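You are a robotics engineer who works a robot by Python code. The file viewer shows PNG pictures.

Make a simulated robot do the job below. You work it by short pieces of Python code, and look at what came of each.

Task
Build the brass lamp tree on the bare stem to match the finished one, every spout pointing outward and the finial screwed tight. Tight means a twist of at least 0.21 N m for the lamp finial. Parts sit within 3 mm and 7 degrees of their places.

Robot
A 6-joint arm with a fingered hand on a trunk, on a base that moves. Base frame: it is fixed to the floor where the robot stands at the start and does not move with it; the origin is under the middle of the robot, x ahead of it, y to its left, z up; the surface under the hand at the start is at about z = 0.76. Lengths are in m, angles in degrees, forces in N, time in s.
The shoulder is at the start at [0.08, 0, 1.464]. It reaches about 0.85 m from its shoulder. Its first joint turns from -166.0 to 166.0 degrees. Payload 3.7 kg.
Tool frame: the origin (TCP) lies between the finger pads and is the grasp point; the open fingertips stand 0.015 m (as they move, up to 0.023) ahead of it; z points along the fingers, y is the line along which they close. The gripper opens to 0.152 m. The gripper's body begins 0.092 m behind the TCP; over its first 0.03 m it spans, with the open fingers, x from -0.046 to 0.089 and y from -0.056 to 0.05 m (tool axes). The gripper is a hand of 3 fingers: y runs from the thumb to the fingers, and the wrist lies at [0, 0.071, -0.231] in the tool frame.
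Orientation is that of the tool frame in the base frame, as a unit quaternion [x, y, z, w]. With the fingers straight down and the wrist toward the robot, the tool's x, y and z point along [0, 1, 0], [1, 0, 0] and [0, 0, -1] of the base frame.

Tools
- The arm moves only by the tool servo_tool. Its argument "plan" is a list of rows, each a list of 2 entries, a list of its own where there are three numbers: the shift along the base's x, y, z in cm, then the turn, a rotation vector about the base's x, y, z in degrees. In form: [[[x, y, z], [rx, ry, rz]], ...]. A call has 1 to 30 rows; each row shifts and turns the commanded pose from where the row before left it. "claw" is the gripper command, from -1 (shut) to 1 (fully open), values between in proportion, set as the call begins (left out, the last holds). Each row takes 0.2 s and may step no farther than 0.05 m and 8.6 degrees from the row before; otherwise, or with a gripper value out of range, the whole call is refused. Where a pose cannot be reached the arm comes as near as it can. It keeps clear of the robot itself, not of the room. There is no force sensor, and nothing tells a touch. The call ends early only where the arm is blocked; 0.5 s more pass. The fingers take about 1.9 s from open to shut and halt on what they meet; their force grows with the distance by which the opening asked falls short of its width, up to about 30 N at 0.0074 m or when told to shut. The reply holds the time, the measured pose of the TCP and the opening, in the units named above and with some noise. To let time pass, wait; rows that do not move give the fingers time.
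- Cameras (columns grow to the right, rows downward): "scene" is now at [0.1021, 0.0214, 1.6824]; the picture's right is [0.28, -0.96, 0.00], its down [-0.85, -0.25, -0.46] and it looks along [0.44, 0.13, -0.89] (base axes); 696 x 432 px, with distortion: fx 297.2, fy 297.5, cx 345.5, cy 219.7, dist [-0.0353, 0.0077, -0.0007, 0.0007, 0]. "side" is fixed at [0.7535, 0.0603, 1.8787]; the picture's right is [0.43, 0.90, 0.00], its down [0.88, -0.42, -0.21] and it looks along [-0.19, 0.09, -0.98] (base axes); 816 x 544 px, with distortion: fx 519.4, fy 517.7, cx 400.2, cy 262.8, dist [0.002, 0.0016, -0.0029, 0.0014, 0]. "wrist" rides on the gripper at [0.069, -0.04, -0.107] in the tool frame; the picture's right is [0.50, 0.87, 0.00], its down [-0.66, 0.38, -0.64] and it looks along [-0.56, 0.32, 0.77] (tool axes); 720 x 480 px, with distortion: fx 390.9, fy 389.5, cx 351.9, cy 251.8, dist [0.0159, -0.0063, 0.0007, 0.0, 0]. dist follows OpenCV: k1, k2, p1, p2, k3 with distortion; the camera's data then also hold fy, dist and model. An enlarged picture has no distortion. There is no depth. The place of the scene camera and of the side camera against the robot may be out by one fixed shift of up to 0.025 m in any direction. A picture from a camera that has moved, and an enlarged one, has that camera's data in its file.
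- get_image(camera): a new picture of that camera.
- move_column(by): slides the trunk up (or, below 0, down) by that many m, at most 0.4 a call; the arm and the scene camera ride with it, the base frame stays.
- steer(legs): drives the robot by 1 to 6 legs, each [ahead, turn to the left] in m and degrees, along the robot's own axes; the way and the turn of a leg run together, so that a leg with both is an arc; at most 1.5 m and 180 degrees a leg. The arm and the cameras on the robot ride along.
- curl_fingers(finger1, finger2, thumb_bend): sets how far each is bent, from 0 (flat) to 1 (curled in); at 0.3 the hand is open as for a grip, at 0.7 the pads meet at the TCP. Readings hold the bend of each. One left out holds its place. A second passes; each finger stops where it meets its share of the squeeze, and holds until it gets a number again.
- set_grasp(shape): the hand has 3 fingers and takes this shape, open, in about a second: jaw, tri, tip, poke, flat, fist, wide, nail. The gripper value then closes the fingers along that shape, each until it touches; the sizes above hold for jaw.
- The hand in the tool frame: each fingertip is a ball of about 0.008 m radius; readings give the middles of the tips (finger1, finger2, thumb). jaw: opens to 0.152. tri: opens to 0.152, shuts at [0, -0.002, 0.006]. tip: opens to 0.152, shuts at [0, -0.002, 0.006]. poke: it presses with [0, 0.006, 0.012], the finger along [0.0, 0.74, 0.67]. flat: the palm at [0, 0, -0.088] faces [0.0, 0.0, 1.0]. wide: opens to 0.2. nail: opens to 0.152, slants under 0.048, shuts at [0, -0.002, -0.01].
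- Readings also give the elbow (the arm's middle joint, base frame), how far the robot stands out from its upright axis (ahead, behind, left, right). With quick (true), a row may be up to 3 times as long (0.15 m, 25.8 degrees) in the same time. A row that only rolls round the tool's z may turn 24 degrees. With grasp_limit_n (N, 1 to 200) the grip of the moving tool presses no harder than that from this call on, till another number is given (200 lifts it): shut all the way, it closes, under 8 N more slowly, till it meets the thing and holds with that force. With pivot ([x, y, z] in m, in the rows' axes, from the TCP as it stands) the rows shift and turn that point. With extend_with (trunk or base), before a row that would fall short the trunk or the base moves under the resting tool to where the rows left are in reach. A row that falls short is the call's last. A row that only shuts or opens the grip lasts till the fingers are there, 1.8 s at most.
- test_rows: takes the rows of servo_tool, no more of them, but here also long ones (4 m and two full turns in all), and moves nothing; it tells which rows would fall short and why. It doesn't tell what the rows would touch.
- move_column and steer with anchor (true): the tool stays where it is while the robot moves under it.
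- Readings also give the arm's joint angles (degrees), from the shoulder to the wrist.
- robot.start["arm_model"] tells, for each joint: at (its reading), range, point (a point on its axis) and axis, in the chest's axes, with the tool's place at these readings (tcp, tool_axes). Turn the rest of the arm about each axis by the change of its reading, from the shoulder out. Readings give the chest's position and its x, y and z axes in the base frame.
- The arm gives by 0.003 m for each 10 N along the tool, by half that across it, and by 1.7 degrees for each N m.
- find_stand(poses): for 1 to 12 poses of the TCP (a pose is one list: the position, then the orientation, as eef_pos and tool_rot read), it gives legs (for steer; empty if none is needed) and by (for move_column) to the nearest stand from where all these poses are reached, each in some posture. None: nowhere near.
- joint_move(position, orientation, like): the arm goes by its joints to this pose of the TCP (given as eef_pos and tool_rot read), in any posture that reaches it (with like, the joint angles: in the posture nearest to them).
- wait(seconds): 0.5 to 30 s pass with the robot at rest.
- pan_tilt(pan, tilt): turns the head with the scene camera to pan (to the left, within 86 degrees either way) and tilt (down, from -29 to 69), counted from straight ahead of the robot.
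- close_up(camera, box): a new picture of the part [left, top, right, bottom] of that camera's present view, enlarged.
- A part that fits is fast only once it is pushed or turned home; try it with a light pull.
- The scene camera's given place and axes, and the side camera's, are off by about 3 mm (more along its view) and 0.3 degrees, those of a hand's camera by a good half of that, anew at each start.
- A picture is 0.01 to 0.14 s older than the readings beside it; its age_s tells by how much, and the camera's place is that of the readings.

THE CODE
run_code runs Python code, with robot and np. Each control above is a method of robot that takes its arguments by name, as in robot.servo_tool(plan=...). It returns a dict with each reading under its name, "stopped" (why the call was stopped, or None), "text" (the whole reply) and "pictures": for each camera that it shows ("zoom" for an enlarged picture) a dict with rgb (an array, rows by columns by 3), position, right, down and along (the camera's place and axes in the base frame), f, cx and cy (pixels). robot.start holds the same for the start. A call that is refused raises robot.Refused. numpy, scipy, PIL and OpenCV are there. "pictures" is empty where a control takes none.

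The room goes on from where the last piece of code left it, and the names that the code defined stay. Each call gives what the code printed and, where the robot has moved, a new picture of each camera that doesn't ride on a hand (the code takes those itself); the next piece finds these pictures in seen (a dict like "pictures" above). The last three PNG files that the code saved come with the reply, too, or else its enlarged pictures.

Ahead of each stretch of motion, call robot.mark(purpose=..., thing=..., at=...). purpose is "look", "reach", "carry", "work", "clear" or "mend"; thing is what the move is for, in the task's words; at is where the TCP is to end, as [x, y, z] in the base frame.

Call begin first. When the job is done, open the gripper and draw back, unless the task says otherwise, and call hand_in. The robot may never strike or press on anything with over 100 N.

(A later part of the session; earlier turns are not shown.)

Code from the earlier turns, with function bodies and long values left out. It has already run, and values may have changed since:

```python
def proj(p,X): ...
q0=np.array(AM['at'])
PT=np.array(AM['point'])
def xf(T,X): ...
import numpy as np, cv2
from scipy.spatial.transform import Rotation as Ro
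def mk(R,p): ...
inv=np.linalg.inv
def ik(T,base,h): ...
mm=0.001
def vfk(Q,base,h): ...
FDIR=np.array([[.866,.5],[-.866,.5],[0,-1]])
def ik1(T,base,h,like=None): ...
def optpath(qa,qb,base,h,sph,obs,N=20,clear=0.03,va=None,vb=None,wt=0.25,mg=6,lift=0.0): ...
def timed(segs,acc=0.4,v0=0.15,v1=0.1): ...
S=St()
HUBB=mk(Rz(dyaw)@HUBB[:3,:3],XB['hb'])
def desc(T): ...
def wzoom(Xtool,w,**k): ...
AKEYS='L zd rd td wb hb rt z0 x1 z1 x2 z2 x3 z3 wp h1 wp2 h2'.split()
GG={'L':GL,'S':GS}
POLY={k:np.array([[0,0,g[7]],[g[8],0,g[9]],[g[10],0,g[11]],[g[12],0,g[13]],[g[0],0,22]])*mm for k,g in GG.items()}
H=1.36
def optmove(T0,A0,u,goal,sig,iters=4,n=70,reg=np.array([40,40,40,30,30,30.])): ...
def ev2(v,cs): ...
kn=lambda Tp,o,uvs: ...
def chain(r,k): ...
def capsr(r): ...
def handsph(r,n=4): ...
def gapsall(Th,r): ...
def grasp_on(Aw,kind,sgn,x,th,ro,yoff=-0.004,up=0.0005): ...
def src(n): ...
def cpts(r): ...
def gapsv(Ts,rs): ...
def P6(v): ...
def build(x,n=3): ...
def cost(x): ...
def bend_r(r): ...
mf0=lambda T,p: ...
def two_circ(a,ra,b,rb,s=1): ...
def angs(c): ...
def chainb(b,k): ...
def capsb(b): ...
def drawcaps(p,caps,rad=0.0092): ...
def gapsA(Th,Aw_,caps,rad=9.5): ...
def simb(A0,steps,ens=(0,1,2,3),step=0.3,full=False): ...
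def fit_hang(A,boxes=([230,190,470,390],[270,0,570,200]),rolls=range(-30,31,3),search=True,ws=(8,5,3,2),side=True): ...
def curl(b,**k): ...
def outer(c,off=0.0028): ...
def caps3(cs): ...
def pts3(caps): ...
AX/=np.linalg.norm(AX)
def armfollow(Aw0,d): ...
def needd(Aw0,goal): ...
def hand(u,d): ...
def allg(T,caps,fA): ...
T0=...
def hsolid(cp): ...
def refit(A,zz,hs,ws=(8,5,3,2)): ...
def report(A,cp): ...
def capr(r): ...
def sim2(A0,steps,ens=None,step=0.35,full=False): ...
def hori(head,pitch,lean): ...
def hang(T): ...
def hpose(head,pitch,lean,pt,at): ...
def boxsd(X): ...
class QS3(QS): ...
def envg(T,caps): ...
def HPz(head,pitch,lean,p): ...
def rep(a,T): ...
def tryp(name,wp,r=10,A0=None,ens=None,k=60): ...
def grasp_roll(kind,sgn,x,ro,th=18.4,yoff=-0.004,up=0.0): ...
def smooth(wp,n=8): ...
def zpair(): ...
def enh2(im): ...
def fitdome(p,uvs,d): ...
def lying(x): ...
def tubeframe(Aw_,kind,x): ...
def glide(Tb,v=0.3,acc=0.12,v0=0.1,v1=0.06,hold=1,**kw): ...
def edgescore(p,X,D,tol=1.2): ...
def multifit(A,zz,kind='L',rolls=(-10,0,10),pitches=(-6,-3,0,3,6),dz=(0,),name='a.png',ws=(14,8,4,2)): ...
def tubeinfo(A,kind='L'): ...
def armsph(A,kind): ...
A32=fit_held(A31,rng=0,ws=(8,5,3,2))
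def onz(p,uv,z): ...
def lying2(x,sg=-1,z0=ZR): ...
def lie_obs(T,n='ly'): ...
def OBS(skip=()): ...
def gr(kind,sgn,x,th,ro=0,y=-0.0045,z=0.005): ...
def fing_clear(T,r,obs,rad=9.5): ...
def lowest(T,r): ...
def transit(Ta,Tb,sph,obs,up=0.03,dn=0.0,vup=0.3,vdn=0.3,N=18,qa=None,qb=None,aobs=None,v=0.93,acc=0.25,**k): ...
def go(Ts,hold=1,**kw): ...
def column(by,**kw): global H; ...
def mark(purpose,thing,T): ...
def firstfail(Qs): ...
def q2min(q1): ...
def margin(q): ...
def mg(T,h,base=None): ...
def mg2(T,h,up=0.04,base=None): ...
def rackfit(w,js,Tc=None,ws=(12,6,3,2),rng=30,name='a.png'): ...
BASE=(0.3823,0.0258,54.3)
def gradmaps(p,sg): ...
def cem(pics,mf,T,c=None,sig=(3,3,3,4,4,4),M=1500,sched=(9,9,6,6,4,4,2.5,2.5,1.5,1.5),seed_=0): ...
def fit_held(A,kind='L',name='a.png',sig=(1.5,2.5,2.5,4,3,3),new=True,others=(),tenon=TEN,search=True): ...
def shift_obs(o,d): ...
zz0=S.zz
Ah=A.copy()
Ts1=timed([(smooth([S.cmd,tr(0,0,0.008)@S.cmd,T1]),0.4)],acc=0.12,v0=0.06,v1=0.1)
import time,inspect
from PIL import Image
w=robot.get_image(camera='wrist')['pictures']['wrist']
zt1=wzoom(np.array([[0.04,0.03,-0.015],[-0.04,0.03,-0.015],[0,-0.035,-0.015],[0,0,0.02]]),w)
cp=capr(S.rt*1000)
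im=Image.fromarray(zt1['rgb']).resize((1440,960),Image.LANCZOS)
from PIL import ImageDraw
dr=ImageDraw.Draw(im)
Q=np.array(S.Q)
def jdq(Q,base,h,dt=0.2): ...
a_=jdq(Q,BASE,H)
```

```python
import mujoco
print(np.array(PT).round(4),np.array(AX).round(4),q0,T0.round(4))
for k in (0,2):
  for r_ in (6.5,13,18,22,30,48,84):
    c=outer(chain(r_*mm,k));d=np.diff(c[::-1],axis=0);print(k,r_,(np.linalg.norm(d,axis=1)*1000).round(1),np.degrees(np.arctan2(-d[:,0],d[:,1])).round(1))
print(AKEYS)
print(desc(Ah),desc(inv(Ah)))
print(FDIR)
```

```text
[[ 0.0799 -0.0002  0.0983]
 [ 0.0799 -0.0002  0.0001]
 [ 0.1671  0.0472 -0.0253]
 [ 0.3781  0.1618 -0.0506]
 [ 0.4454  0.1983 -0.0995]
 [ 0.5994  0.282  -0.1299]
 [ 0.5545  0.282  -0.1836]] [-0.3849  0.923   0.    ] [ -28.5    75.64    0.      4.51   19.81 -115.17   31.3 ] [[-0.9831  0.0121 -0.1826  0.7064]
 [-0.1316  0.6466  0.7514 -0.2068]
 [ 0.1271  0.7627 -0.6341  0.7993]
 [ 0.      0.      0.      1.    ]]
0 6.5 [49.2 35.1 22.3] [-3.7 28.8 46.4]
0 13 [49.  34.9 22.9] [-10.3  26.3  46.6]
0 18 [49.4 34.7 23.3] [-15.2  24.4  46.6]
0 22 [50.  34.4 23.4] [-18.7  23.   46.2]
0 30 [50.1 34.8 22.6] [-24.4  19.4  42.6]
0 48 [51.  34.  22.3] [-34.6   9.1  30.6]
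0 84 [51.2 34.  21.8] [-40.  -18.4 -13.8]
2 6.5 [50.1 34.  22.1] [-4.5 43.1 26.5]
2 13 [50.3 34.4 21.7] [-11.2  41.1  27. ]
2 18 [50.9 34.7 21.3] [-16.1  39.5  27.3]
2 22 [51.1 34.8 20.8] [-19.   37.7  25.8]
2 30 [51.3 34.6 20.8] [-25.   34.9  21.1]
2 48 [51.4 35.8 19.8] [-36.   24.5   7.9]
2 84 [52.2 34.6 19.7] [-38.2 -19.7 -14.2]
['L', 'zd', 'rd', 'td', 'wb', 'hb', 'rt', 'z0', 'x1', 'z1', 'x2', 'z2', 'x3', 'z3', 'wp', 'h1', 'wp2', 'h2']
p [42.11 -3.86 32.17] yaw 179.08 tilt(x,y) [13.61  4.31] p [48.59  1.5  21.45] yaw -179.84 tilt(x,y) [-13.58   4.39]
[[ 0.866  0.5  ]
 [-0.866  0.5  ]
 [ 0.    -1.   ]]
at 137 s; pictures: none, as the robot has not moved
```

```python
AMm=robot.start['arm_model'];JI=[0,1,3,4,5,6]
def f2s(v): return ' '.join('%.6g'%x for x in np.ravel(v))
def q_wxyz(R): x=Ro.from_matrix(R).as_quat();return [x[3],x[0],x[1],x[2]]
LK=(0.0497,0.0347,0.0222)
def fang(r,k):
    """link angles from tool z (inward positive) that put the dome centre where my fit has it"""
    c=outer(chain(max(r,0.0062),k))
    if r<0.0062: c=c+np.array([[1,0],[1,0],[.5,0],[0,0]])*(r-0.0062)
    d=np.diff(c[::-1],axis=0);a3=np.arctan2(-d[2,0],d[2,1])
    Kn=c[0]-LK[2]*np.array([-np.sin(a3),np.cos(a3)])-np.array([0.038,-0.087]);D=np.hypot(*Kn);a=np.arctan2(-Kn[0],Kn[1])
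    b1=np.arccos(np.clip((LK[0]**2+D*D-LK[1]**2)/(2*LK[0]*D),-1,1));b2=np.arccos(np.clip((LK[1]**2+D*D-LK[0]**2)/(2*LK[1]*D),-1,1))
    a1=a-b1;a2=a+b2;return np.array([0,a1,a2-a1,a3-a2])
def partxml(kind,rho):
    g=GG[kind]*mm;Pp=POLY[kind];L_=g[0];s=f'<geom name="blk" type="box" pos="0 0 {g[5]/2}" size="{g[4]/2} {g[4]/2} {g[5]/2}" density="{rho}"/><geom name="ten" type="box" pos="0 0 -0.0099" size="0.004 0.004 0.0099" density="{rho}"/>'
    Pq=np.r_[Pp,[[L_,0,0.026]]];Pq=Pq.copy();Pq[0]=Pq[0]+(Pq[1]-Pq[0])*0.1
    for i in range(5): s+=f'<geom name="t{i}" type="capsule" fromto="{f2s(Pq[i])} {f2s(Pq[i+1])}" size="0.0059" density="{rho*0.75}"/>'
    s+=f'<geom name="disc" type="cylinder" pos="{L_} 0 {g[1]-0.002}" size="0.013 0.002" density="{rho}"/><geom name="peg" type="box" pos="{L_} 0 {g[1]+0.005}" size="0.0035 0.0035 0.005" density="{rho}"/>'
    return s
PDEF=dict(mu=0.9,tau=0.02,d=0.95,imp=10,noslip=3,cone='elliptic',condim=4,tors=0.005,kp=(6,12,8,4),rho=8500,rad=0.0095,dt=0.002,fm=0.02,arm=1e-4,tauf=0.0)
def model(kind='L',base=None,h=None,extra='',part=None,**kw):
    p=dict(PDEF,**kw);base=BASE if base is None else base;h=H if h is None else h
    s='';act='';cl=''
    for n,j in enumerate(JI):
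        s+=f'<body gravcomp="1"><inertial pos="{f2s(AMm["point"][j])}" mass="{(3,3,2,1.5,1,0.8)[n]}" diaginertia="0.01 0.01 0.01"/><joint name="a{n}" pos="{f2s(AMm["point"][j])}" axis="{f2s(AMm["axis"][j])}" armature="{(0.5,0.5,0.3,0.05,0.05,0.05)[n]}"/>';cl+='</body>'
        kp=(3000,3000,2000,300,300,300)[n];act+=f'<position joint="a{n}" kp="{kp}" kv="{kp*0.05}"/>'
    Rt=np.array(AMm['tool_axes']).T
    s+=f'<body name="tool" gravcomp="1" pos="{f2s(AMm["tcp"])}" quat="{f2s(q_wxyz(Rt))}"><inertial pos="0 0 -0.13" mass="0.8" diaginertia="0.002 0.002 0.002"/><geom class="f" name="palm" type="cylinder" pos="0 0 -0.115" size="0.046 0.027"/>'
    for k in range(3):
        az=np.degrees(np.arctan2(FDIR[k][1],FDIR[k][0]));kp=p['kp']
        s+=f'<body gravcomp="1" pos="{0.038*FDIR[k][0]} {0.038*FDIR[k][1]} -0.087" euler="0 0 {az}"><joint class="f" name="f{k}0" axis="1 0 0"/><joint class="f" name="f{k}1" axis="0 -1 0"/><geom class="f" type="capsule" fromto="0 0 0 0 0 {LK[0]}" size="0.011" mass="{p["fm"]*2}"/>'
        s+=f'<body gravcomp="1" pos="0 0 {LK[0]}"><joint class="f" name="f{k}2" axis="0 -1 0"/><geom class="f" type="capsule" fromto="0 0 0 0 0 {LK[1]}" size="0.0095" mass="{p["fm"]*1.3}"/>'
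        s+=f'<body name="d{k}" gravcomp="1" pos="0 0 {LK[1]}"><joint class="f" name="f{k}3" axis="0 -1 0"/><geom class="f" name="tip{k}" type="capsule" fromto="0 0 0 0 0 {LK[2]}" size="{p["rad"]}" mass="{p["fm"]}"/><site name="s{k}" pos="-0.0028 0 {LK[2]}"/></body></body></body>'
        for j in range(4): act+=f'<position joint="f{k}{j}" kp="{kp[j]}" kv="{kp[j]*0.03}"/>'
    s+='</body>'+cl
    xml=f'''<mujoco><compiler angle="degree"/><option timestep="{p["dt"]}" integrator="implicitfast" cone="{p["cone"]}" impratio="{p["imp"]}" noslip_iterations="{p["noslip"]}"/>
<default><geom contype="2" conaffinity="5" friction="0.4 0.002 0.0001" solref="0.006 1"/><default class="f"><joint armature="{p["arm"]}"/><geom contype="1" conaffinity="6" priority="1" condim="{p["condim"]}" friction="{p["mu"]} {p["tors"]} 0.0001" solref="{p["tau"]} 1" solimp="{p["d"]-0.05} {p["d"]} 0.001"/></default></default>
<worldbody><body name="chest" pos="{base[0]} {base[1]} {h}" euler="0 0 {base[2]}">{s}</body><body name="part"><freejoint name="pj"/>{part or partxml(kind,p["rho"])}</body>{extra}</worldbody><actuator>{act}</actuator></mujoco>'''
    return mujoco.MjModel.from_xml_string(xml)
QAT=np.array([AMm['at'][j] for j in JI])
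class Sim:
    def __init__(s,m,q,r,A=None,Aw=None):
        s.m=m;s.d=d=mujoco.MjData(m);d.qpos[:6]=d.ctrl[:6]=np.radians(np.array(q)-QAT);s.r=np.array(r,float)*np.ones(3);s.setf(s.r);d.qpos[6:18]=d.ctrl[6:18];d.qpos[18:21]=[3,3,3];mujoco.mj_forward(m,d)
        Aw=s.tool()@A if Aw is None else Aw;d.qpos[18:21]=Aw[:3,3];d.qpos[21:25]=q_wxyz(Aw[:3,:3]);mujoco.mj_forward(m,d);s.q=np.array(q,float);s.tipid=[m.geom(f'tip{k}').id for k in range(3)];s.pb=m.body('part').id
    def bT(s,n): b=s.d.body(n);return mk(b.xmat.reshape(3,3).copy(),b.xpos.copy())
    def tool(s): return s.bT('tool')
    def A(s): return inv(s.tool())@s.bT('part')
    def setf(s,r): s.d.ctrl[6:18]=np.concatenate([fang(r[k]*mm,k) for k in range(3)])
    def tips(s): return xf(inv(s.tool()),np.array([s.d.site(f's{k}').xpos for k in range(3)]))*1000
    def forces(s):
        F=np.zeros((3,2));f=np.zeros(6)
        for i in range(s.d.ncon):
            c=s.d.contact[i]
            for k in range(3):
                if s.tipid[k] in (c.geom1,c.geom2) and s.pb in (s.m.geom_bodyid[c.geom1],s.m.geom_bodyid[c.geom2]): mujoco.mj_contactForce(s.m,s.d,i,f);F[k]+=[f[0],np.hypot(f[1],f[2])]
        return F
    def step(s,t): mujoco.mj_step(s.m,s.d,max(1,int(round(t/s.m.opt.timestep))))
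    def close(s,r,t=0.6,Fmax=None,n=30,zero_g=False):
        r=np.array(r,float)*np.ones(3);dr=(r-s.r)/n
        for i in range(n):
            go_=np.ones(3) if Fmax is None else (s.forces()[:,0]<Fmax)|(dr>0);s.r=s.r+dr*go_;s.setf(s.r);s.step(t/n)
    def move(s,Q,dt=0.2,zoh=False,lag=0.1,cb=None):
        Q=np.array(Q,float);h=0.01;n=int(round(dt/h));f=s.q.copy()
        for i in range(len(Q)-1):
            for j in range(n):
                u=(np.ceil((j+1)/10)*10/n if zoh else (j+1)/n);t=Q[i]+(Q[i+1]-Q[i])*min(u,1);f+=(t-f)*h/lag;s.d.ctrl[:6]=np.radians(f-QAT);s.step(h)
            if cb: cb(i,s)
        s.q=f
def tb(A,kind='L'):
    Pt=xf(A,POLY[kind][1:3])*1000;at=lambda x:(Pt[0]+(Pt[1]-Pt[0])*(x-Pt[0,0])/(Pt[1,0]-Pt[0,0]))[1:]
    return np.r_[at(-15),at(0),at(15),Pt[0,0]].round(1).tolist()
print(tb(Ah))
m=model();print('mass',m.body('part').mass,m.body('part').ipos)
t0=time.time()
sm=Sim(m,Q[0],[19.5,19.5,15],Ah);print(desc(sm.tool()),sm.tips().round(1).tolist())
m.opt.gravity[2]=0;sm.close([17.7,17.9,11.4],0.3);m.opt.gravity[2]=-9.81;sm.step(0.5);print(tb(sm.A()),sm.forces().round(1).tolist(),sm.tips().round(1).tolist())
sm.step(3);print(tb(sm.A()),sm.forces().round(1).tolist())
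sm.move(np.r_[Q,Q[-1:],Q[-1:]],cb=lambda i,s:i%4==0 and print(i,tb(s.A()),s.forces().round(1).tolist()));print(time.time()-t0)
```

```text
[-2.0, 5.3, -1.8, 4.1, -1.7, 2.9, 19.8]
mass [0.1684] [0.0608 0.     0.0149]
p [674.99  49.06 862.74] yaw 9.44 tilt(x,y) [20.66  1.74] [[16.7, 9.6, 6.2], [-16.7, 9.6, 6.2], [0.0, -14.8, 6.3]]
[-3.0, 6.4, -2.8, 5.0, -2.7, 3.6, 19.8] [[1.2, 0.9], [1.3, 1.1], [2.5, 0.2]] [[15.5, 10.2, 6.6], [-16.4, 10.5, 7.0], [0.0, -14.2, 7.6]]
[-2.9, 6.6, -2.9, 5.2, -2.9, 3.9, 19.8] [[1.1, 0.6], [1.4, 1.1], [2.6, 0.2]]
0 [-2.9, 6.6, -2.9, 5.2, -2.9, 3.9, 19.8] [[1.1, 0.6], [1.4, 1.1], [2.6, 0.2]]
4 [-3.0, 6.7, -2.9, 5.4, -2.9, 4.0, 20.0] [[1.1, 0.7], [1.3, 1.1], [2.6, 0.2]]
8 [-3.2, 7.0, -3.0, 5.7, -2.9, 4.3, 20.4] [[1.1, 0.7], [1.2, 1.0], [2.7, 0.2]]
12 [-3.2, 7.3, -3.1, 6.0, -2.9, 4.6, 20.8] [[1.2, 0.7], [1.2, 1.0], [2.8, 0.3]]
16 [-3.2, 7.8, -3.0, 6.4, -2.9, 5.1, 21.2] [[1.3, 0.6], [1.2, 1.0], [2.8, 0.3]]
20 [-3.1, 8.3, -3.0, 7.0, -2.9, 5.7, 21.4] [[1.3, 0.6], [1.3, 1.1], [2.8, 0.5]]
24 [-3.1, 8.3, -3.0, 7.0, -3.0, 5.8, 21.3] [[1.3, 0.6], [1.3, 1.1], [2.8, 0.5]]
0.4950752258300781
at 137 s; pictures: none, as the robot has not moved
```

```python
for n in ['HUBB','HIN','Hs','H2','Hi','Hw','Hub_hover','St_','St2','A31','A32','A33','Ah','A_open','A_grip','A_l','A30','A29']:
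    v=globals()[n]
    try: print(n,desc(v))
    except Exception as e: print(n,type(v),np.shape(v))
def Tlog(i): l=S.log[i];return mk(Ro.from_quat(l['tool_rot']).as_matrix(),np.array(l['eef_pos']))
for i in (6,7,8,9,10,50,51,52,63,64,65,66,67,68): print(i,S.log[i]['clock'],desc(Tlog(i)),S.log[i]['joint angles'])
print('hub in hand at grip',desc(inv(Tlog(7))@HUBB))
for n in ['A30','A31','A32','A33','A_open','A_grip','A_l','Ah']: print(n,tb(globals()[n]))
```

```text
HUBB p [ 662.08 -312.28  780.43] yaw 10.90 tilt(x,y) [0. 0.]
HIN p [-1.96 -0.81 -2.22] yaw -175.41 tilt(x,y) [-0.19  0.13]
Hs p [568.22 451.55 860.64] yaw 21.01 tilt(x,y) [-0.01  0.12]
H2 p [-2.84 -2.96 93.88] yaw -85.84 tilt(x,y) [-0.71 -0.11]
Hi p [-1.49  0.09 92.4 ] yaw -85.36 tilt(x,y) [-0.15  0.19]
Hw p [568.28 451.48 859.52] yaw 20.36 tilt(x,y) [0. 0.]
Hub_hover p [ 568.28  451.48 1044.52] yaw 110.36 tilt(x,y) [0. 0.]
St_ p [ -1.44   0.02 113.4 ] yaw -85.36 tilt(x,y) [-0.15  0.19]
St2 p [ -3.12  -2.5  114.59] yaw -85.94 tilt(x,y) [-0.06  0.38]
A31 p [-46.1  -32.63  11.83] yaw 16.44 tilt(x,y) [-16.22  54.95]
A32 p [-45.88 -32.8   11.69] yaw 16.74 tilt(x,y) [-16.51  54.87]
A33 p [-48.47 -33.46   9.07] yaw 15.39 tilt(x,y) [-15.02  55.21]
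Ah p [42.11 -3.86 32.17] yaw 179.08 tilt(x,y) [13.61  4.31]
A_open p [40.29 -4.49 37.17] yaw 179.95 tilt(x,y) [17.08  0.14]
A_grip p [41.49 -3.67 33.52] yaw 179.19 tilt(x,y) [15.02  3.28]
A_l p [42.46 -4.1  31.4 ] yaw 178.94 tilt(x,y) [13.13  4.29]
A30 p [-46.08 -32.64  11.81] yaw 16.45 tilt(x,y) [-16.22  54.95]
A29 p [-45.7  -34.66  14.29] yaw 17.44 tilt(x,y) [-17.31  54.3 ]
6 11.5 p [ 661.6 -312.6  775.8] yaw -165.18 tilt(x,y) [-0.04  0.34] [65.3, 7.7, 0.0, 74.7, -15.8, -45.2, -154.9]
7 13.0 p [ 661.9 -312.6  775.7] yaw -165.18 tilt(x,y) [0.08 0.24] [65.2, 7.7, 0.0, 74.7, -15.8, -45.1, -154.9]
8 19.0 p [ 568.6  450.  1042.9] yaw -65.35 tilt(x,y) [-0.35  0.09] [-75.8, 24.6, 0.0, 110.2, -35.1, -107.8, -140.0]
9 20.9 p [ 569.4  449.3 1014.8] yaw -64.94 tilt(x,y) [-0.7   0.18] [-75.5, 22.0, 0.0, 107.3, -33.5, -103.2, -137.2]
10 23.0 p [569.1 449.6 952.5] yaw -64.94 tilt(x,y) [-0.7   0.18] [-75.5, 17.5, 0.0, 99.6, -32.6, -93.0, -130.6]
50 92.2 p [ 701.9 -302.9  783.2] yaw -160.55 tilt(x,y) [0.39 0.42] [59.8, 8.5, 0.0, 86.0, -13.6, -56.9, -157.8]
51 93.4 p [ 702.  -302.7  813.5] yaw -160.55 tilt(x,y) [0.39 0.42] [59.9, 8.2, 0.0, 93.0, -12.6, -63.4, -159.6]
52 98.5 p [502.6 417.  909. ] yaw -160.47 tilt(x,y) [-19.26  53.96] [-49.6, -18.7, 0.0, 105.1, 41.0, -49.3, -76.9]
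63 124.7 p [671.1  45.5 812.6] yaw 5.39 tilt(x,y) [22.41  1.48] [91.8, -13.8, 0.0, 90.1, 42.3, -92.1, 34.2]
64 126.7 p [670.1  47.6 812.9] yaw 5.39 tilt(x,y) [22.41  1.48] [91.8, -14.0, 0.0, 90.5, 42.3, -92.1, 34.3]
65 127.6 p [669.4  47.2 817.1] yaw 5.39 tilt(x,y) [22.51  1.48] [91.9, -14.4, 0.0, 92.0, 42.3, -93.0, 34.9]
66 129.6 p [669.4  47.3 817.1] yaw 5.39 tilt(x,y) [22.51  1.48] [91.9, -14.4, 0.0, 92.0, 42.3, -93.1, 34.9]
67 131.5 p [675.4  49.1 862.2] yaw 9.17 tilt(x,y) [20.76  1.72] [88.6, -14.6, 0.0, 103.1, 41.3, -101.6, 42.9]
68 136.8 p [503.1 425.6 909.8] yaw 20.77 tilt(x,y) [14.45  0.61] [-27.4, -4.9, 0.0, 107.2, 7.1, -65.2, 145.6]
hub in hand at grip p [-0.27  0.28 -4.73] yaw -176.08 tilt(x,y) [-0.14  0.21]
A30 [-2.2, 11.2, -2.7, 10.9, -3.3, 10.6, -25.2]
A31 [-2.2, 11.2, -2.7, 10.9, -3.2, 10.6, -25.2]
A32 [-2.2, 11.2, -2.7, 11.1, -3.1, 11.0, -25.2]
A33 [-3.7, 8.0, -4.5, 6.9, -5.3, 5.9, -27.0]
A_open [-4.4, 6.7, -4.4, 6.5, -4.4, 6.2, 19.9]
A_grip [-2.1, 5.2, -2.0, 4.4, -2.0, 3.5, 19.9]
A_l [-2.0, 5.1, -1.9, 3.7, -1.8, 2.4, 19.9]
Ah [-2.0, 5.3, -1.8, 4.1, -1.7, 2.9, 19.8]
at 137 s; pictures: none, as the robot has not moved
```

```python
for n in ['Dm','Tp','G1','Gp','Thv','Tup','R1']:
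    v=globals()[n]
    try: print(n,desc(v))
    except Exception as e: print(n,type(v),np.shape(v))
for T in Ts1: print('  Ts1',desc(T))
for i in range(57,69): print(i,S.log[i]['clock'],desc(Tlog(i)),S.log[i]['joint angles'],S.log[i]['stopped'])
print(S.log[-1].keys());print(S.r['text'])
import linecache
ks=sorted([k for k in linecache.cache if k.startswith('code')],key=lambda s:int(s[4:]) if s[4:].isdigit() else 0);print(ks)
```

```text
Dm p [1.5 0.  1.5] yaw 0.00 tilt(x,y) [0. 0.]
Tp p [721.31  87.68 863.09] yaw 3.85 tilt(x,y) [17.78 -1.81]
G1 p [45.67  4.52 23.8 ] yaw 180.00 tilt(x,y) [-17.21   3.  ]
Gp p [45.57  4.23 23.5 ] yaw 180.00 tilt(x,y) [-17.21   3.  ]
Thv p [676.31  47.68 836.09] yaw 3.85 tilt(x,y) [17.78 -1.81]
Tup p [ 702.74 -303.02  813.68] yaw -160.62 tilt(x,y) [0.17 0.06]
R1 <class 'numpy.ndarray'> (3, 3)
  Ts1 p [670.89  47.03 817.84] yaw 5.42 tilt(x,y) [22.77  1.79]
  Ts1 p [670.89  47.03 823.14] yaw 5.42 tilt(x,y) [22.77  1.79]
  Ts1 p [671.02  47.09 833.14] yaw 5.55 tilt(x,y) [22.7   1.79]
  Ts1 p [672.06  47.61 847.51] yaw 6.61 tilt(x,y) [22.15  1.79]
  Ts1 p [673.79  48.48 858.4 ] yaw 8.35 tilt(x,y) [21.24  1.77]
  Ts1 p [674.89  49.03 862.84] yaw 9.44 tilt(x,y) [20.66  1.74]
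57 115.9 p [676.2  47.3 835.3] yaw 3.94 tilt(x,y) [17.72 -1.73] [85.0, -13.9, 0.0, 97.9, 39.6, -93.4, 48.4] None
58 117.2 p [680.6  48.4 807.7] yaw 3.94 tilt(x,y) [17.72 -1.73] [84.6, -12.3, 0.0, 90.3, 39.5, -88.6, 44.9] None
59 119.1 p [680.5  47.9 807.9] yaw 3.83 tilt(x,y) [17.71 -1.74] [84.7, -12.4, 0.0, 90.4, 39.5, -88.6, 44.9] None
60 120.8 p [678.   48.7 814.5] yaw 3.83 tilt(x,y) [17.71 -1.74] [84.6, -12.9, 0.0, 92.4, 39.5, -89.7, 45.9] None
61 121.9 p [678.5  48.1 807.4] yaw 3.94 tilt(x,y) [17.72 -1.73] [84.6, -12.3, 0.0, 90.3, 39.5, -88.5, 44.8] None
62 123.0 p [679.6  47.7 807.5] yaw 3.94 tilt(x,y) [17.72 -1.73] [84.6, -12.4, 0.0, 90.3, 39.5, -88.6, 44.9] None
63 124.7 p [671.1  45.5 812.6] yaw 5.39 tilt(x,y) [22.41  1.48] [91.8, -13.8, 0.0, 90.1, 42.3, -92.1, 34.2] None
64 126.7 p [670.1  47.6 812.9] yaw 5.39 tilt(x,y) [22.41  1.48] [91.8, -14.0, 0.0, 90.5, 42.3, -92.1, 34.3] None
65 127.6 p [669.4  47.2 817.1] yaw 5.39 tilt(x,y) [22.51  1.48] [91.9, -14.4, 0.0, 92.0, 42.3, -93.0, 34.9] None
66 129.6 p [669.4  47.3 817.1] yaw 5.39 tilt(x,y) [22.51  1.48] [91.9, -14.4, 0.0, 92.0, 42.3, -93.1, 34.9] None
67 131.5 p [675.4  49.1 862.2] yaw 9.17 tilt(x,y) [20.76  1.72] [88.6, -14.6, 0.0, 103.1, 41.3, -101.6, 42.9] None
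68 136.8 p [503.1 425.6 909.8] yaw 20.77 tilt(x,y) [14.45  0.61] [-27.4, -4.9, 0.0, 107.2, 7.1, -65.2, 145.6] None
dict_keys(['stopped', 'clock', 'eef_pos', 'tool_rot', 'width', 'shape', 'bend', 'fingertips', 'joint angles', 'elbow', "joints allow a turn about the tool's z of", 'trunk travel left (down, up)', 'robot x, y, heading', 'stands out', 'chest position', 'chest axes', 'head pan, tilt'])
clock: 136.8
eef_pos: [0.5031, 0.4256, 0.9098]
tool_rot: [0.976, 0.174, 0.126, 0.017]
width: 0.0109
shape: fingers
bend: [0.65, 0.65, 0.68]
fingertips: [[0.0152, 0.009, 0.006], [-0.0156, 0.0088, 0.0063], [0.0001, -0.0124, 0.0052]]
joint angles: [-27.4, -4.9, 0.0, 107.2, 7.1, -65.2, 145.6]
elbow: [0.4303, 0.097, 1.1187]
joints allow a turn about the tool's z of: [20.0, -80.0]
trunk travel left (down, up): [-0.82, 0.02]
robot x, y, heading: [0.3797, 0.0246, 54.2]
stands out: [0.484, 0.268, 0.304, 0.304]
chest position: [0.3823, 0.0257, 1.4604]
chest axes: [[0.5838, 0.8119, 0.0001], [-0.8119, 0.5838, 0.0], [0.0, -0.0001, 1.0]]
head pan, tilt: [16.4, 62.6]
['code0', 'code1', 'code2', 'code3', 'code4', 'code5', 'code6', 'code7', 'code8', 'code9', 'code10', 'code11', 'code12', 'code13', 'code14', 'code15', 'code16', 'code17', 'code18', 'code19', 'code20', 'code21', 'code22', 'code23', 'code24', 'code25', 'code26', 'code27', 'code28', 'code29', 'code30', 'code31', 'code32', 'code33', 'code34', 'code35', 'code36', 'code37', 'code38', 'code39', 'code40', 'code41', 'code42', 'code43', 'code44', 'code45', 'code46', 'code47', 'code48', 'code49', 'code50', 'code51', 'code52', 'code53', 'code54', 'code55', 'code56', 'code57', 'code58', 'code59', 'code60', 'code61', 'code62', 'code63', 'code64', 'code65', 'code66', 'code67', 'code68', 'code69', 'code70', 'code71', 'code72', 'code73', 'code74',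 'code75', 'code76', 'code77', 'code78', 'code79', 'code80', 'code81', 'code82', 'code83', 'code84', 'code85', 'code86', 'code87', 'code88', 'code89', 'code90', 'code91', 'code92', 'code93', 'code94', 'code95', 'code96', 'code97', 'code98', 'code99', 'code100', 'code101', 'code102', 'code103', 'code104', 'code105', 'code106', 'code107', 'code108', 'code109', 'code110', 'code111', 'code112', 'code113', 'code114', 'code115', 'code116', 'code117', 'code118', 'code119', 'code120', 'code121', 'code122', 'code123', 'code124', 'code125', 'code126', 'code127', 'code128', 'code129', 'code130', 'code131', 'code132', 'code133', 'code134', 'code135', 'code136', 'code137', 'code138', 'code139', 'code140', 'code141', 'code142', 'code143', 'code144', 'code145', 'code146', 'code147', 'code148', 'code149', 'code150', 'code151', 'code152', 'code153', 'code154', 'code155', 'code156', 'code157', 'code158', 'code159', 'code160', 'code161', 'code162', 'code163', 'code164', 'code165', 'code166', 'code167', 'code168', 'code169', 'code170', 'code171', 'code172', 'code173', 'code174', 'code175', 'code176', 'code177', 'code178', 'code179', 'code180', 'code181', 'code182', 'code183', 'code184', 'code185', 'code186', 'code187', 'code188', 'code189', 'code190', 'code191', 'code192', 'code193', 'code194', 'code195', 'code196', 'code197', 'code198', 'code199', 'code200', 'code201', 'code202']
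at 137 s; pictures: none, as the robot has not moved
```

```python
import re
def qlog(i): q=S.log[i]['joint angles'];return np.array([q[j] for j in JI])
def baselog(i): l=S.log[i];c=l['chest position'];a=l['chest axes'];return (c[0],c[1],np.degrees(np.arctan2(a[0][1],a[0][0]))),c[2]
u=np.linspace(0,1,24);u=u*u*(3-2*u)*0.5+0.5*u;Q1=qlog(51)+u[:,None]*(qlog(52)-qlog(51));Q2=Q.copy()
def kpset(k,ratio):
    """joint gains with radial tip stiffness k N/mm"""
    c=0.093**2/ratio[1]+0.044**2/ratio[2]+0.016**2/ratio[3];return tuple(np.array(ratio)*c*k*1000)
def draw(rg):
    p=dict(mu=rg.uniform(0.5,1.3),tau=rg.choice([0.005,0.01,0.02]),d=rg.choice([0.95,0.99]),imp=rg.choice([1,10,50]),noslip=rg.choice([2,5,10]),condim=rg.choice([3,4,6]),tors=rg.choice([0.002,0.005]),rho=rg.uniform(3000,8500),rad=rg.uniform(0.0074,0.008),dt=0.002)
    k=np.exp(rg.uniform(np.log(1.2),np.log(8)));ratio=[(1,1,1,1),(1,1,0.5,0.25),(1,1,0.3,0.1),(0.5,1,1,0.5),(2,1,0.5,0.5)][rg.integers(5)];p['kp']=kpset(k,ratio)
    return p,dict(k=k,ratio=ratio,zoh=bool(rg.integers(2)),lag=rg.choice([0.05,0.1,0.2]))
def held(s): return np.linalg.norm(xf(s.A(),[0.055,0,0.014])[0])<0.035
def trial2(p,e,Qp,A,r_open,r_cmd,bh,kind='L'):
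    m=model(kind,base=bh[0],h=bh[1],**p);s=Sim(m,Qp[0],r_open,A);m.opt.gravity[2]=0;s.close(r_cmd,0.3,n=15);m.opt.gravity[2]=-9.81;s.step(0.5);A1=s.A();F=s.forces();s.step(2.5);A2=s.A();ok1=held(s)
    s.move(np.r_[Qp,Qp[-1:],Qp[-1:]],zoh=e['zoh'],lag=e['lag']);return ok1,held(s),A1,A2,s.A(),F,s
rg=np.random.default_rng(0);out=[];t0=time.time()
while time.time()-t0<100:
    p,e=draw(rg)
    a=trial2(p,e,Q1,A32,[18.5,18.5,15.5],[15,14.8,10.1],baselog(51));b=trial2(p,e,Q2,Ah,[18.6,18.6,14.2],[17.6,17.6,12.2],baselog(67))
    out.append((p,e,a[:6],b[:6]))
print(len(out))
for p,e,a,b in out[:45]: print('mu %.2f tau %.3f d %.2f imp %d ns %d cd %d m %.0f k %.1f'%(p['mu'],p['tau'],p['d'],p['imp'],p['noslip'],p['condim'],p['rho']/8500*168,e['k']),e['ratio'],int(e['zoh']),'|1:',int(a[0]),int(a[1]),a[5][:,0].round(1),tb(a[3])[3],tb(a[4])[3] if a[1] else '','|2:',int(b[0]),int(b[1]),b[5][:,0].round(1),tb(b[3])[3] if b[0] else '',tb(b[4])[3] if b[1] else '')
```

```text
146
mu 1.01 tau 0.010 d 0.95 imp 1 ns 2 cd 3 m 148 k 3.8 (2, 1, 0.5, 0.5) 1 |1: 0 0 [0. 0. 0.] 44729.3  |2: 1 1 [1.  1.9 3. ] 3.3 3.2
mu 1.25 tau 0.010 d 0.95 imp 50 ns 10 cd 3 m 63 k 1.7 (2, 1, 0.5, 0.5) 0 |1: 1 1 [2.  1.9 3.9] 13.2 14.1 |2: 1 1 [0.6 0.7 1.4] 3.9 4.4
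mu 0.93 tau 0.005 d 0.95 imp 10 ns 5 cd 4 m 73 k 4.1 (1, 1, 0.5, 0.25) 1 |1: 1 1 [4.3 4.1 8.5] 14.0 14.3 |2: 1 1 [1.9 2.2 4.1] 4.3 4.6
mu 1.30 tau 0.010 d 0.99 imp 50 ns 5 cd 6 m 134 k 1.6 (0.5, 1, 1, 0.5) 1 |1: 1 0 [1.3 1.3 2.7] 13.7  |2: 1 0 [0.3 0.5 0.9] 3.6 
mu 0.92 tau 0.010 d 0.95 imp 10 ns 5 cd 6 m 161 k 3.5 (1, 1, 0.5, 0.25) 0 |1: 0 0 [0. 0. 0.] 45464.7  |2: 1 1 [0.5 0.7 1.2] 3.1 4.0
mu 0.77 tau 0.010 d 0.99 imp 10 ns 2 cd 6 m 127 k 5.8 (1, 1, 0.5, 0.25) 0 |1: 0 0 [0. 0. 0.] 44295.8  |2: 0 0 [0. 0. 0.]  
mu 0.69 tau 0.020 d 0.99 imp 1 ns 2 cd 6 m 76 k 5.4 (0.5, 1, 1, 0.5) 0 |1: 0 0 [0. 0. 0.] 43571.9  |2: 1 1 [0.4 0.7 1.1] 5.0 8.5
mu 0.82 tau 0.005 d 0.99 imp 1 ns 10 cd 3 m 92 k 1.8 (1, 1, 0.3, 0.1) 1 |1: 0 0 [0. 0. 0.] 42810.3  |2: 1 1 [0.5 1.  1.6] 3.7 3.8
mu 0.79 tau 0.010 d 0.95 imp 10 ns 5 cd 6 m 107 k 3.1 (1, 1, 1, 1) 0 |1: 0 0 [0. 0. 0.] 44332.5  |2: 1 1 [0.9 1.2 2.1] 3.3 3.8
mu 1.30 tau 0.010 d 0.99 imp 50 ns 2 cd 4 m 113 k 5.3 (0.5, 1, 1, 0.5) 0 |1: 0 0 [0. 0. 0.] 44251.1  |2: 1 1 [0.7 1.1 1.7] 2.9 3.6
mu 1.09 tau 0.020 d 0.99 imp 50 ns 10 cd 3 m 139 k 7.5 (2, 1, 0.5, 0.5) 0 |1: 0 0 [0. 0. 0.] 43423.6  |2: 0 0 [0. 0. 0.]  
mu 1.28 tau 0.020 d 0.99 imp 50 ns 5 cd 3 m 156 k 3.0 (2, 1, 0.5, 0.5) 0 |1: 0 0 [0. 0. 0.] 44985.9  |2: 1 1 [0.6 1.1 1.8] 3.7 7.7
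mu 1.14 tau 0.005 d 0.99 imp 50 ns 2 cd 4 m 107 k 1.3 (2, 1, 0.5, 0.5) 1 |1: 1 1 [1.8 1.8 3.8] 13.8 14.2 |2: 1 1 [0.9 0.9 1.9] 4.4 4.9
mu 0.52 tau 0.010 d 0.99 imp 50 ns 2 cd 3 m 115 k 1.4 (0.5, 1, 1, 0.5) 0 |1: 0 0 [0. 0. 0.] 45063.7  |2: 0 0 [0. 0. 0.]  
mu 0.55 tau 0.010 d 0.95 imp 1 ns 5 cd 6 m 120 k 1.9 (1, 1, 0.5, 0.25) 1 |1: 0 0 [0. 0. 0.] 44586.4  |2: 0 0 [0. 0. 0.]  
mu 0.60 tau 0.005 d 0.99 imp 1 ns 10 cd 4 m 147 k 2.1 (1, 1, 0.3, 0.1) 0 |1: 0 0 [0. 0. 0.] 44249.5  |2: 1 1 [0.7 0.8 1.5] 3.3 3.8
mu 1.15 tau 0.020 d 0.99 imp 50 ns 10 cd 4 m 119 k 6.0 (2, 1, 0.5, 0.5) 0 |1: 0 0 [0. 0. 0.] 44280.9  |2: 0 0 [0. 0. 0.]  
mu 1.23 tau 0.010 d 0.99 imp 1 ns 5 cd 6 m 149 k 2.4 (1, 1, 0.3, 0.1) 0 |1: 0 0 [0. 0. 0.] 44801.9  |2: 1 0 [0.4 0.6 1.1] 4.1 
mu 1.02 tau 0.010 d 0.95 imp 50 ns 10 cd 4 m 73 k 1.3 (1, 1, 0.3, 0.1) 0 |1: 1 1 [1.4 1.5 3. ] 13.7 14.6 |2: 1 1 [0.7 0.7 1.3] 4.3 4.8
mu 0.89 tau 0.010 d 0.95 imp 50 ns 10 cd 6 m 89 k 6.4 (1, 1, 0.5, 0.25) 0 |1: 0 0 [0. 0. 0.] 44203.1  |2: 1 1 [1.3 2.1 3.4] 3.5 4.0
mu 0.78 tau 0.010 d 0.99 imp 50 ns 2 cd 3 m 155 k 4.3 (1, 1, 0.3, 0.1) 1 |1: 0 0 [0. 0. 0.] 57632.4  |2: 0 0 [0.5 1.4 1.7]  
mu 1.10 tau 0.020 d 0.99 imp 50 ns 10 cd 3 m 132 k 1.6 (1, 1, 1, 1) 1 |1: 0 0 [0. 0. 0.] 44241.8  |2: 0 0 [0. 0. 0.]  
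mu 1.23 tau 0.010 d 0.99 imp 50 ns 5 cd 6 m 116 k 1.4 (1, 1, 0.3, 0.1) 1 |1: 1 0 [1.3 1.4 2.8] 14.1  |2: 1 0 [0.5 0.5 1.1] 4.1 
mu 0.51 tau 0.010 d 0.99 imp 50 ns 10 cd 6 m 94 k 4.3 (1, 1, 0.3, 0.1) 1 |1: 0 0 [0. 0. 0.] 44518.3  |2: 1 0 [0.5 0.7 1.2] 3.4 
mu 0.96 tau 0.020 d 0.99 imp 50 ns 10 cd 3 m 114 k 1.7 (0.5, 1, 1, 0.5) 0 |1: 0 0 [0. 0. 0.] 44515.3  |2: 0 0 [0. 0. 0.]  
mu 1.08 tau 0.005 d 0.95 imp 1 ns 2 cd 4 m 111 k 5.1 (2, 1, 0.5, 0.5) 1 |1: 0 0 [0. 0. 0.] 44791.0  |2: 1 1 [2.8 3.6 6.4] 4.5 4.8
mu 0.60 tau 0.010 d 0.95 imp 1 ns 2 cd 3 m 128 k 1.6 (1, 1, 0.5, 0.25) 1 |1: 0 0 [0. 0. 0.] 43955.4  |2: 0 0 [0. 0. 0.]  
mu 1.07 tau 0.005 d 0.95 imp 10 ns 10 cd 4 m 69 k 1.7 (0.5, 1, 1, 0.5) 1 |1: 1 1 [1.8 1.8 3.7] 13.6 14.0 |2: 1 1 [0.7 0.7 1.3] 3.6 3.8
mu 0.89 tau 0.010 d 0.99 imp 10 ns 2 cd 3 m 146 k 5.6 (1, 1, 0.3, 0.1) 1 |1: 0 0 [0. 0. 0.] 44761.1  |2: 0 0 [0. 0. 0.]  
mu 1.23 tau 0.010 d 0.99 imp 1 ns 5 cd 6 m 95 k 5.3 (1, 1, 0.5, 0.25) 0 |1: 0 0 [0. 0. 0.] 44188.0  |2: 1 1 [2.  2.5 4.6] 3.9 4.6
mu 0.84 tau 0.005 d 0.99 imp 50 ns 2 cd 6 m 145 k 2.2 (0.5, 1, 1, 0.5) 1 |1: 0 0 [0. 0. 0.] 40078.9  |2: 1 1 [1.  1.1 2.1] 3.6 3.9
mu 0.79 tau 0.005 d 0.99 imp 10 ns 5 cd 4 m 104 k 4.9 (1, 1, 1, 1) 0 |1: 0 0 [0. 0. 0.] 44727.5  |2: 1 1 [0.4 0.7 1.1] 2.7 3.0
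mu 0.61 tau 0.010 d 0.99 imp 1 ns 10 cd 3 m 151 k 7.7 (0.5, 1, 1, 0.5) 1 |1: 0 0 [0. 0. 0.] 47349.0  |2: 0 0 [1.1 0.  0. ]  
mu 1.10 tau 0.010 d 0.99 imp 50 ns 2 cd 4 m 136 k 5.1 (2, 1, 0.5, 0.5) 1 |1: 0 0 [0. 0. 0.] 41159.6  |2: 1 1 [0.4 0.7 1. ] 2.7 3.5
mu 0.58 tau 0.005 d 0.95 imp 50 ns 2 cd 4 m 106 k 3.6 (2, 1, 0.5, 0.5) 0 |1: 0 0 [0. 0. 0.] 43179.2  |2: 1 1 [0.5 0.8 1.2] 2.4 2.8
mu 1.05 tau 0.020 d 0.95 imp 50 ns 5 cd 6 m 64 k 3.5 (1, 1, 0.3, 0.1) 0 |1: 0 0 [0. 0. 0.] 45113.7  |2: 1 1 [0.4 0.5 0.9] 3.4 4.6
mu 0.93 tau 0.005 d 0.99 imp 10 ns 10 cd 3 m 78 k 5.0 (0.5, 1, 1, 0.5) 0 |1: 0 0 [0. 0. 0.] 43555.6  |2: 1 1 [0.3 0.5 0.8] 1.9 2.2
mu 0.60 tau 0.010 d 0.95 imp 50 ns 2 cd 3 m 153 k 3.0 (1, 1, 1, 1) 1 |1: 0 0 [0. 0. 0.] 44322.3  |2: 0 0 [0. 0. 0.]  
mu 0.57 tau 0.005 d 0.99 imp 1 ns 2 cd 4 m 133 k 2.2 (0.5, 1, 1, 0.5) 1 |1: 0 0 [0. 0. 0.] 44987.8  |2: 0 0 [0. 0. 0.]  
mu 0.91 tau 0.005 d 0.99 imp 1 ns 5 cd 3 m 145 k 1.8 (2, 1, 0.5, 0.5) 1 |1: 0 0 [0. 0. 0.] 40077.8  |2: 1 1 [0.5 0.9 1.4] 3.3 3.6
mu 0.51 tau 0.005 d 0.99 imp 10 ns 10 cd 6 m 126 k 1.9 (1, 1, 1, 1) 1 |1: 0 0 [0. 0. 0.] 44454.8  |2: 0 0 [0. 0. 0.]  
mu 1.29 tau 0.010 d 0.99 imp 50 ns 2 cd 3 m 135 k 2.2 (1, 1, 0.3, 0.1) 0 |1: 1 0 [1.2 1.1 2.5] 14.7  |2: 1 0 [0.4 0.6 1.1] 4.0 
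mu 1.22 tau 0.005 d 0.95 imp 1 ns 2 cd 6 m 123 k 2.0 (1, 1, 0.5, 0.25) 0 |1: 1 1 [1.8 2.1 4. ] 14.0 14.1 |2: 1 1 [0.7 0.8 1.6] 3.9 4.3
mu 0.96 tau 0.005 d 0.95 imp 1 ns 5 cd 6 m 108 k 1.9 (1, 1, 1, 1) 1 |1: 1 1 [1.7 1.8 3.6] 14.1 14.6 |2: 1 1 [0.4 0.6 1. ] 3.1 3.3
mu 1.01 tau 0.005 d 0.99 imp 1 ns 2 cd 3 m 116 k 1.3 (1, 1, 0.5, 0.25) 0 |1: 0 0 [0. 0. 0.] 41982.7  |2: 0 0 [0. 0. 0.]
at 137 s; pictures: none, as the robot has not moved
```

```python
ims=[Image.fromarray(p['rgb']).resize((1080,720),Image.LANCZOS) for p in zz0]
im=Image.new('RGB',(1080,1440));im.paste(ims[0],(0,0));im.paste(ims[1],(0,720));im.save('a.png')
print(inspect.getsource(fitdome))
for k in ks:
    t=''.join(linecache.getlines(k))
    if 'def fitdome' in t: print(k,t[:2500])
```

```text
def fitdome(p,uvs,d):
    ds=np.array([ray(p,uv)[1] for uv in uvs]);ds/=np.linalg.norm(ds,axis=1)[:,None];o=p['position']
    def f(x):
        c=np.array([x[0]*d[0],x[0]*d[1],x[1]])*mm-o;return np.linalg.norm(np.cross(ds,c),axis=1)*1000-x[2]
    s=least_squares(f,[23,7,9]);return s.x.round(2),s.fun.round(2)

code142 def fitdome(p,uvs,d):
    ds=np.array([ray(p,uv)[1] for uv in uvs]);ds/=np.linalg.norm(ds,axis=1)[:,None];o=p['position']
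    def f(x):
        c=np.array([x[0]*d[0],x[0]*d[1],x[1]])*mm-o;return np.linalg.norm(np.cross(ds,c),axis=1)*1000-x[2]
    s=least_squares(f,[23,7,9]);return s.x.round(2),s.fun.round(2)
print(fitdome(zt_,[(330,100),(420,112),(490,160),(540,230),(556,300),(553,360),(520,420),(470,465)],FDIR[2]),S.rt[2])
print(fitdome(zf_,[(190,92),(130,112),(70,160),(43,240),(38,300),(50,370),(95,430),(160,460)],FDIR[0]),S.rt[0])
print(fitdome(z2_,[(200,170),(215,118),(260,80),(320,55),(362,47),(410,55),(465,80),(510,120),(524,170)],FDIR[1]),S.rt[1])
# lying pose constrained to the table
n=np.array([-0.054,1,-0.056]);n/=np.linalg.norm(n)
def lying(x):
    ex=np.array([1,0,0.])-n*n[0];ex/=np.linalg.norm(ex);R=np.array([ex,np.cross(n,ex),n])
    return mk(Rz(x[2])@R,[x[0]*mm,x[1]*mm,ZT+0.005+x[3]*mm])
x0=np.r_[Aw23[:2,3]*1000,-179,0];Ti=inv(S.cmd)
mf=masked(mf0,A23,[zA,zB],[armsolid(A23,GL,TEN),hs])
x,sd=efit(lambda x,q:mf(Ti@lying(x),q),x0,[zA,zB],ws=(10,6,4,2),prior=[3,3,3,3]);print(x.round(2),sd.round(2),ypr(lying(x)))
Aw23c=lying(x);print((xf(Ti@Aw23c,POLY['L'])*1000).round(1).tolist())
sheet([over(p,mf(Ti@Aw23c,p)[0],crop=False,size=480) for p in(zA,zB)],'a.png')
at 137 s; pictures: a.png
```

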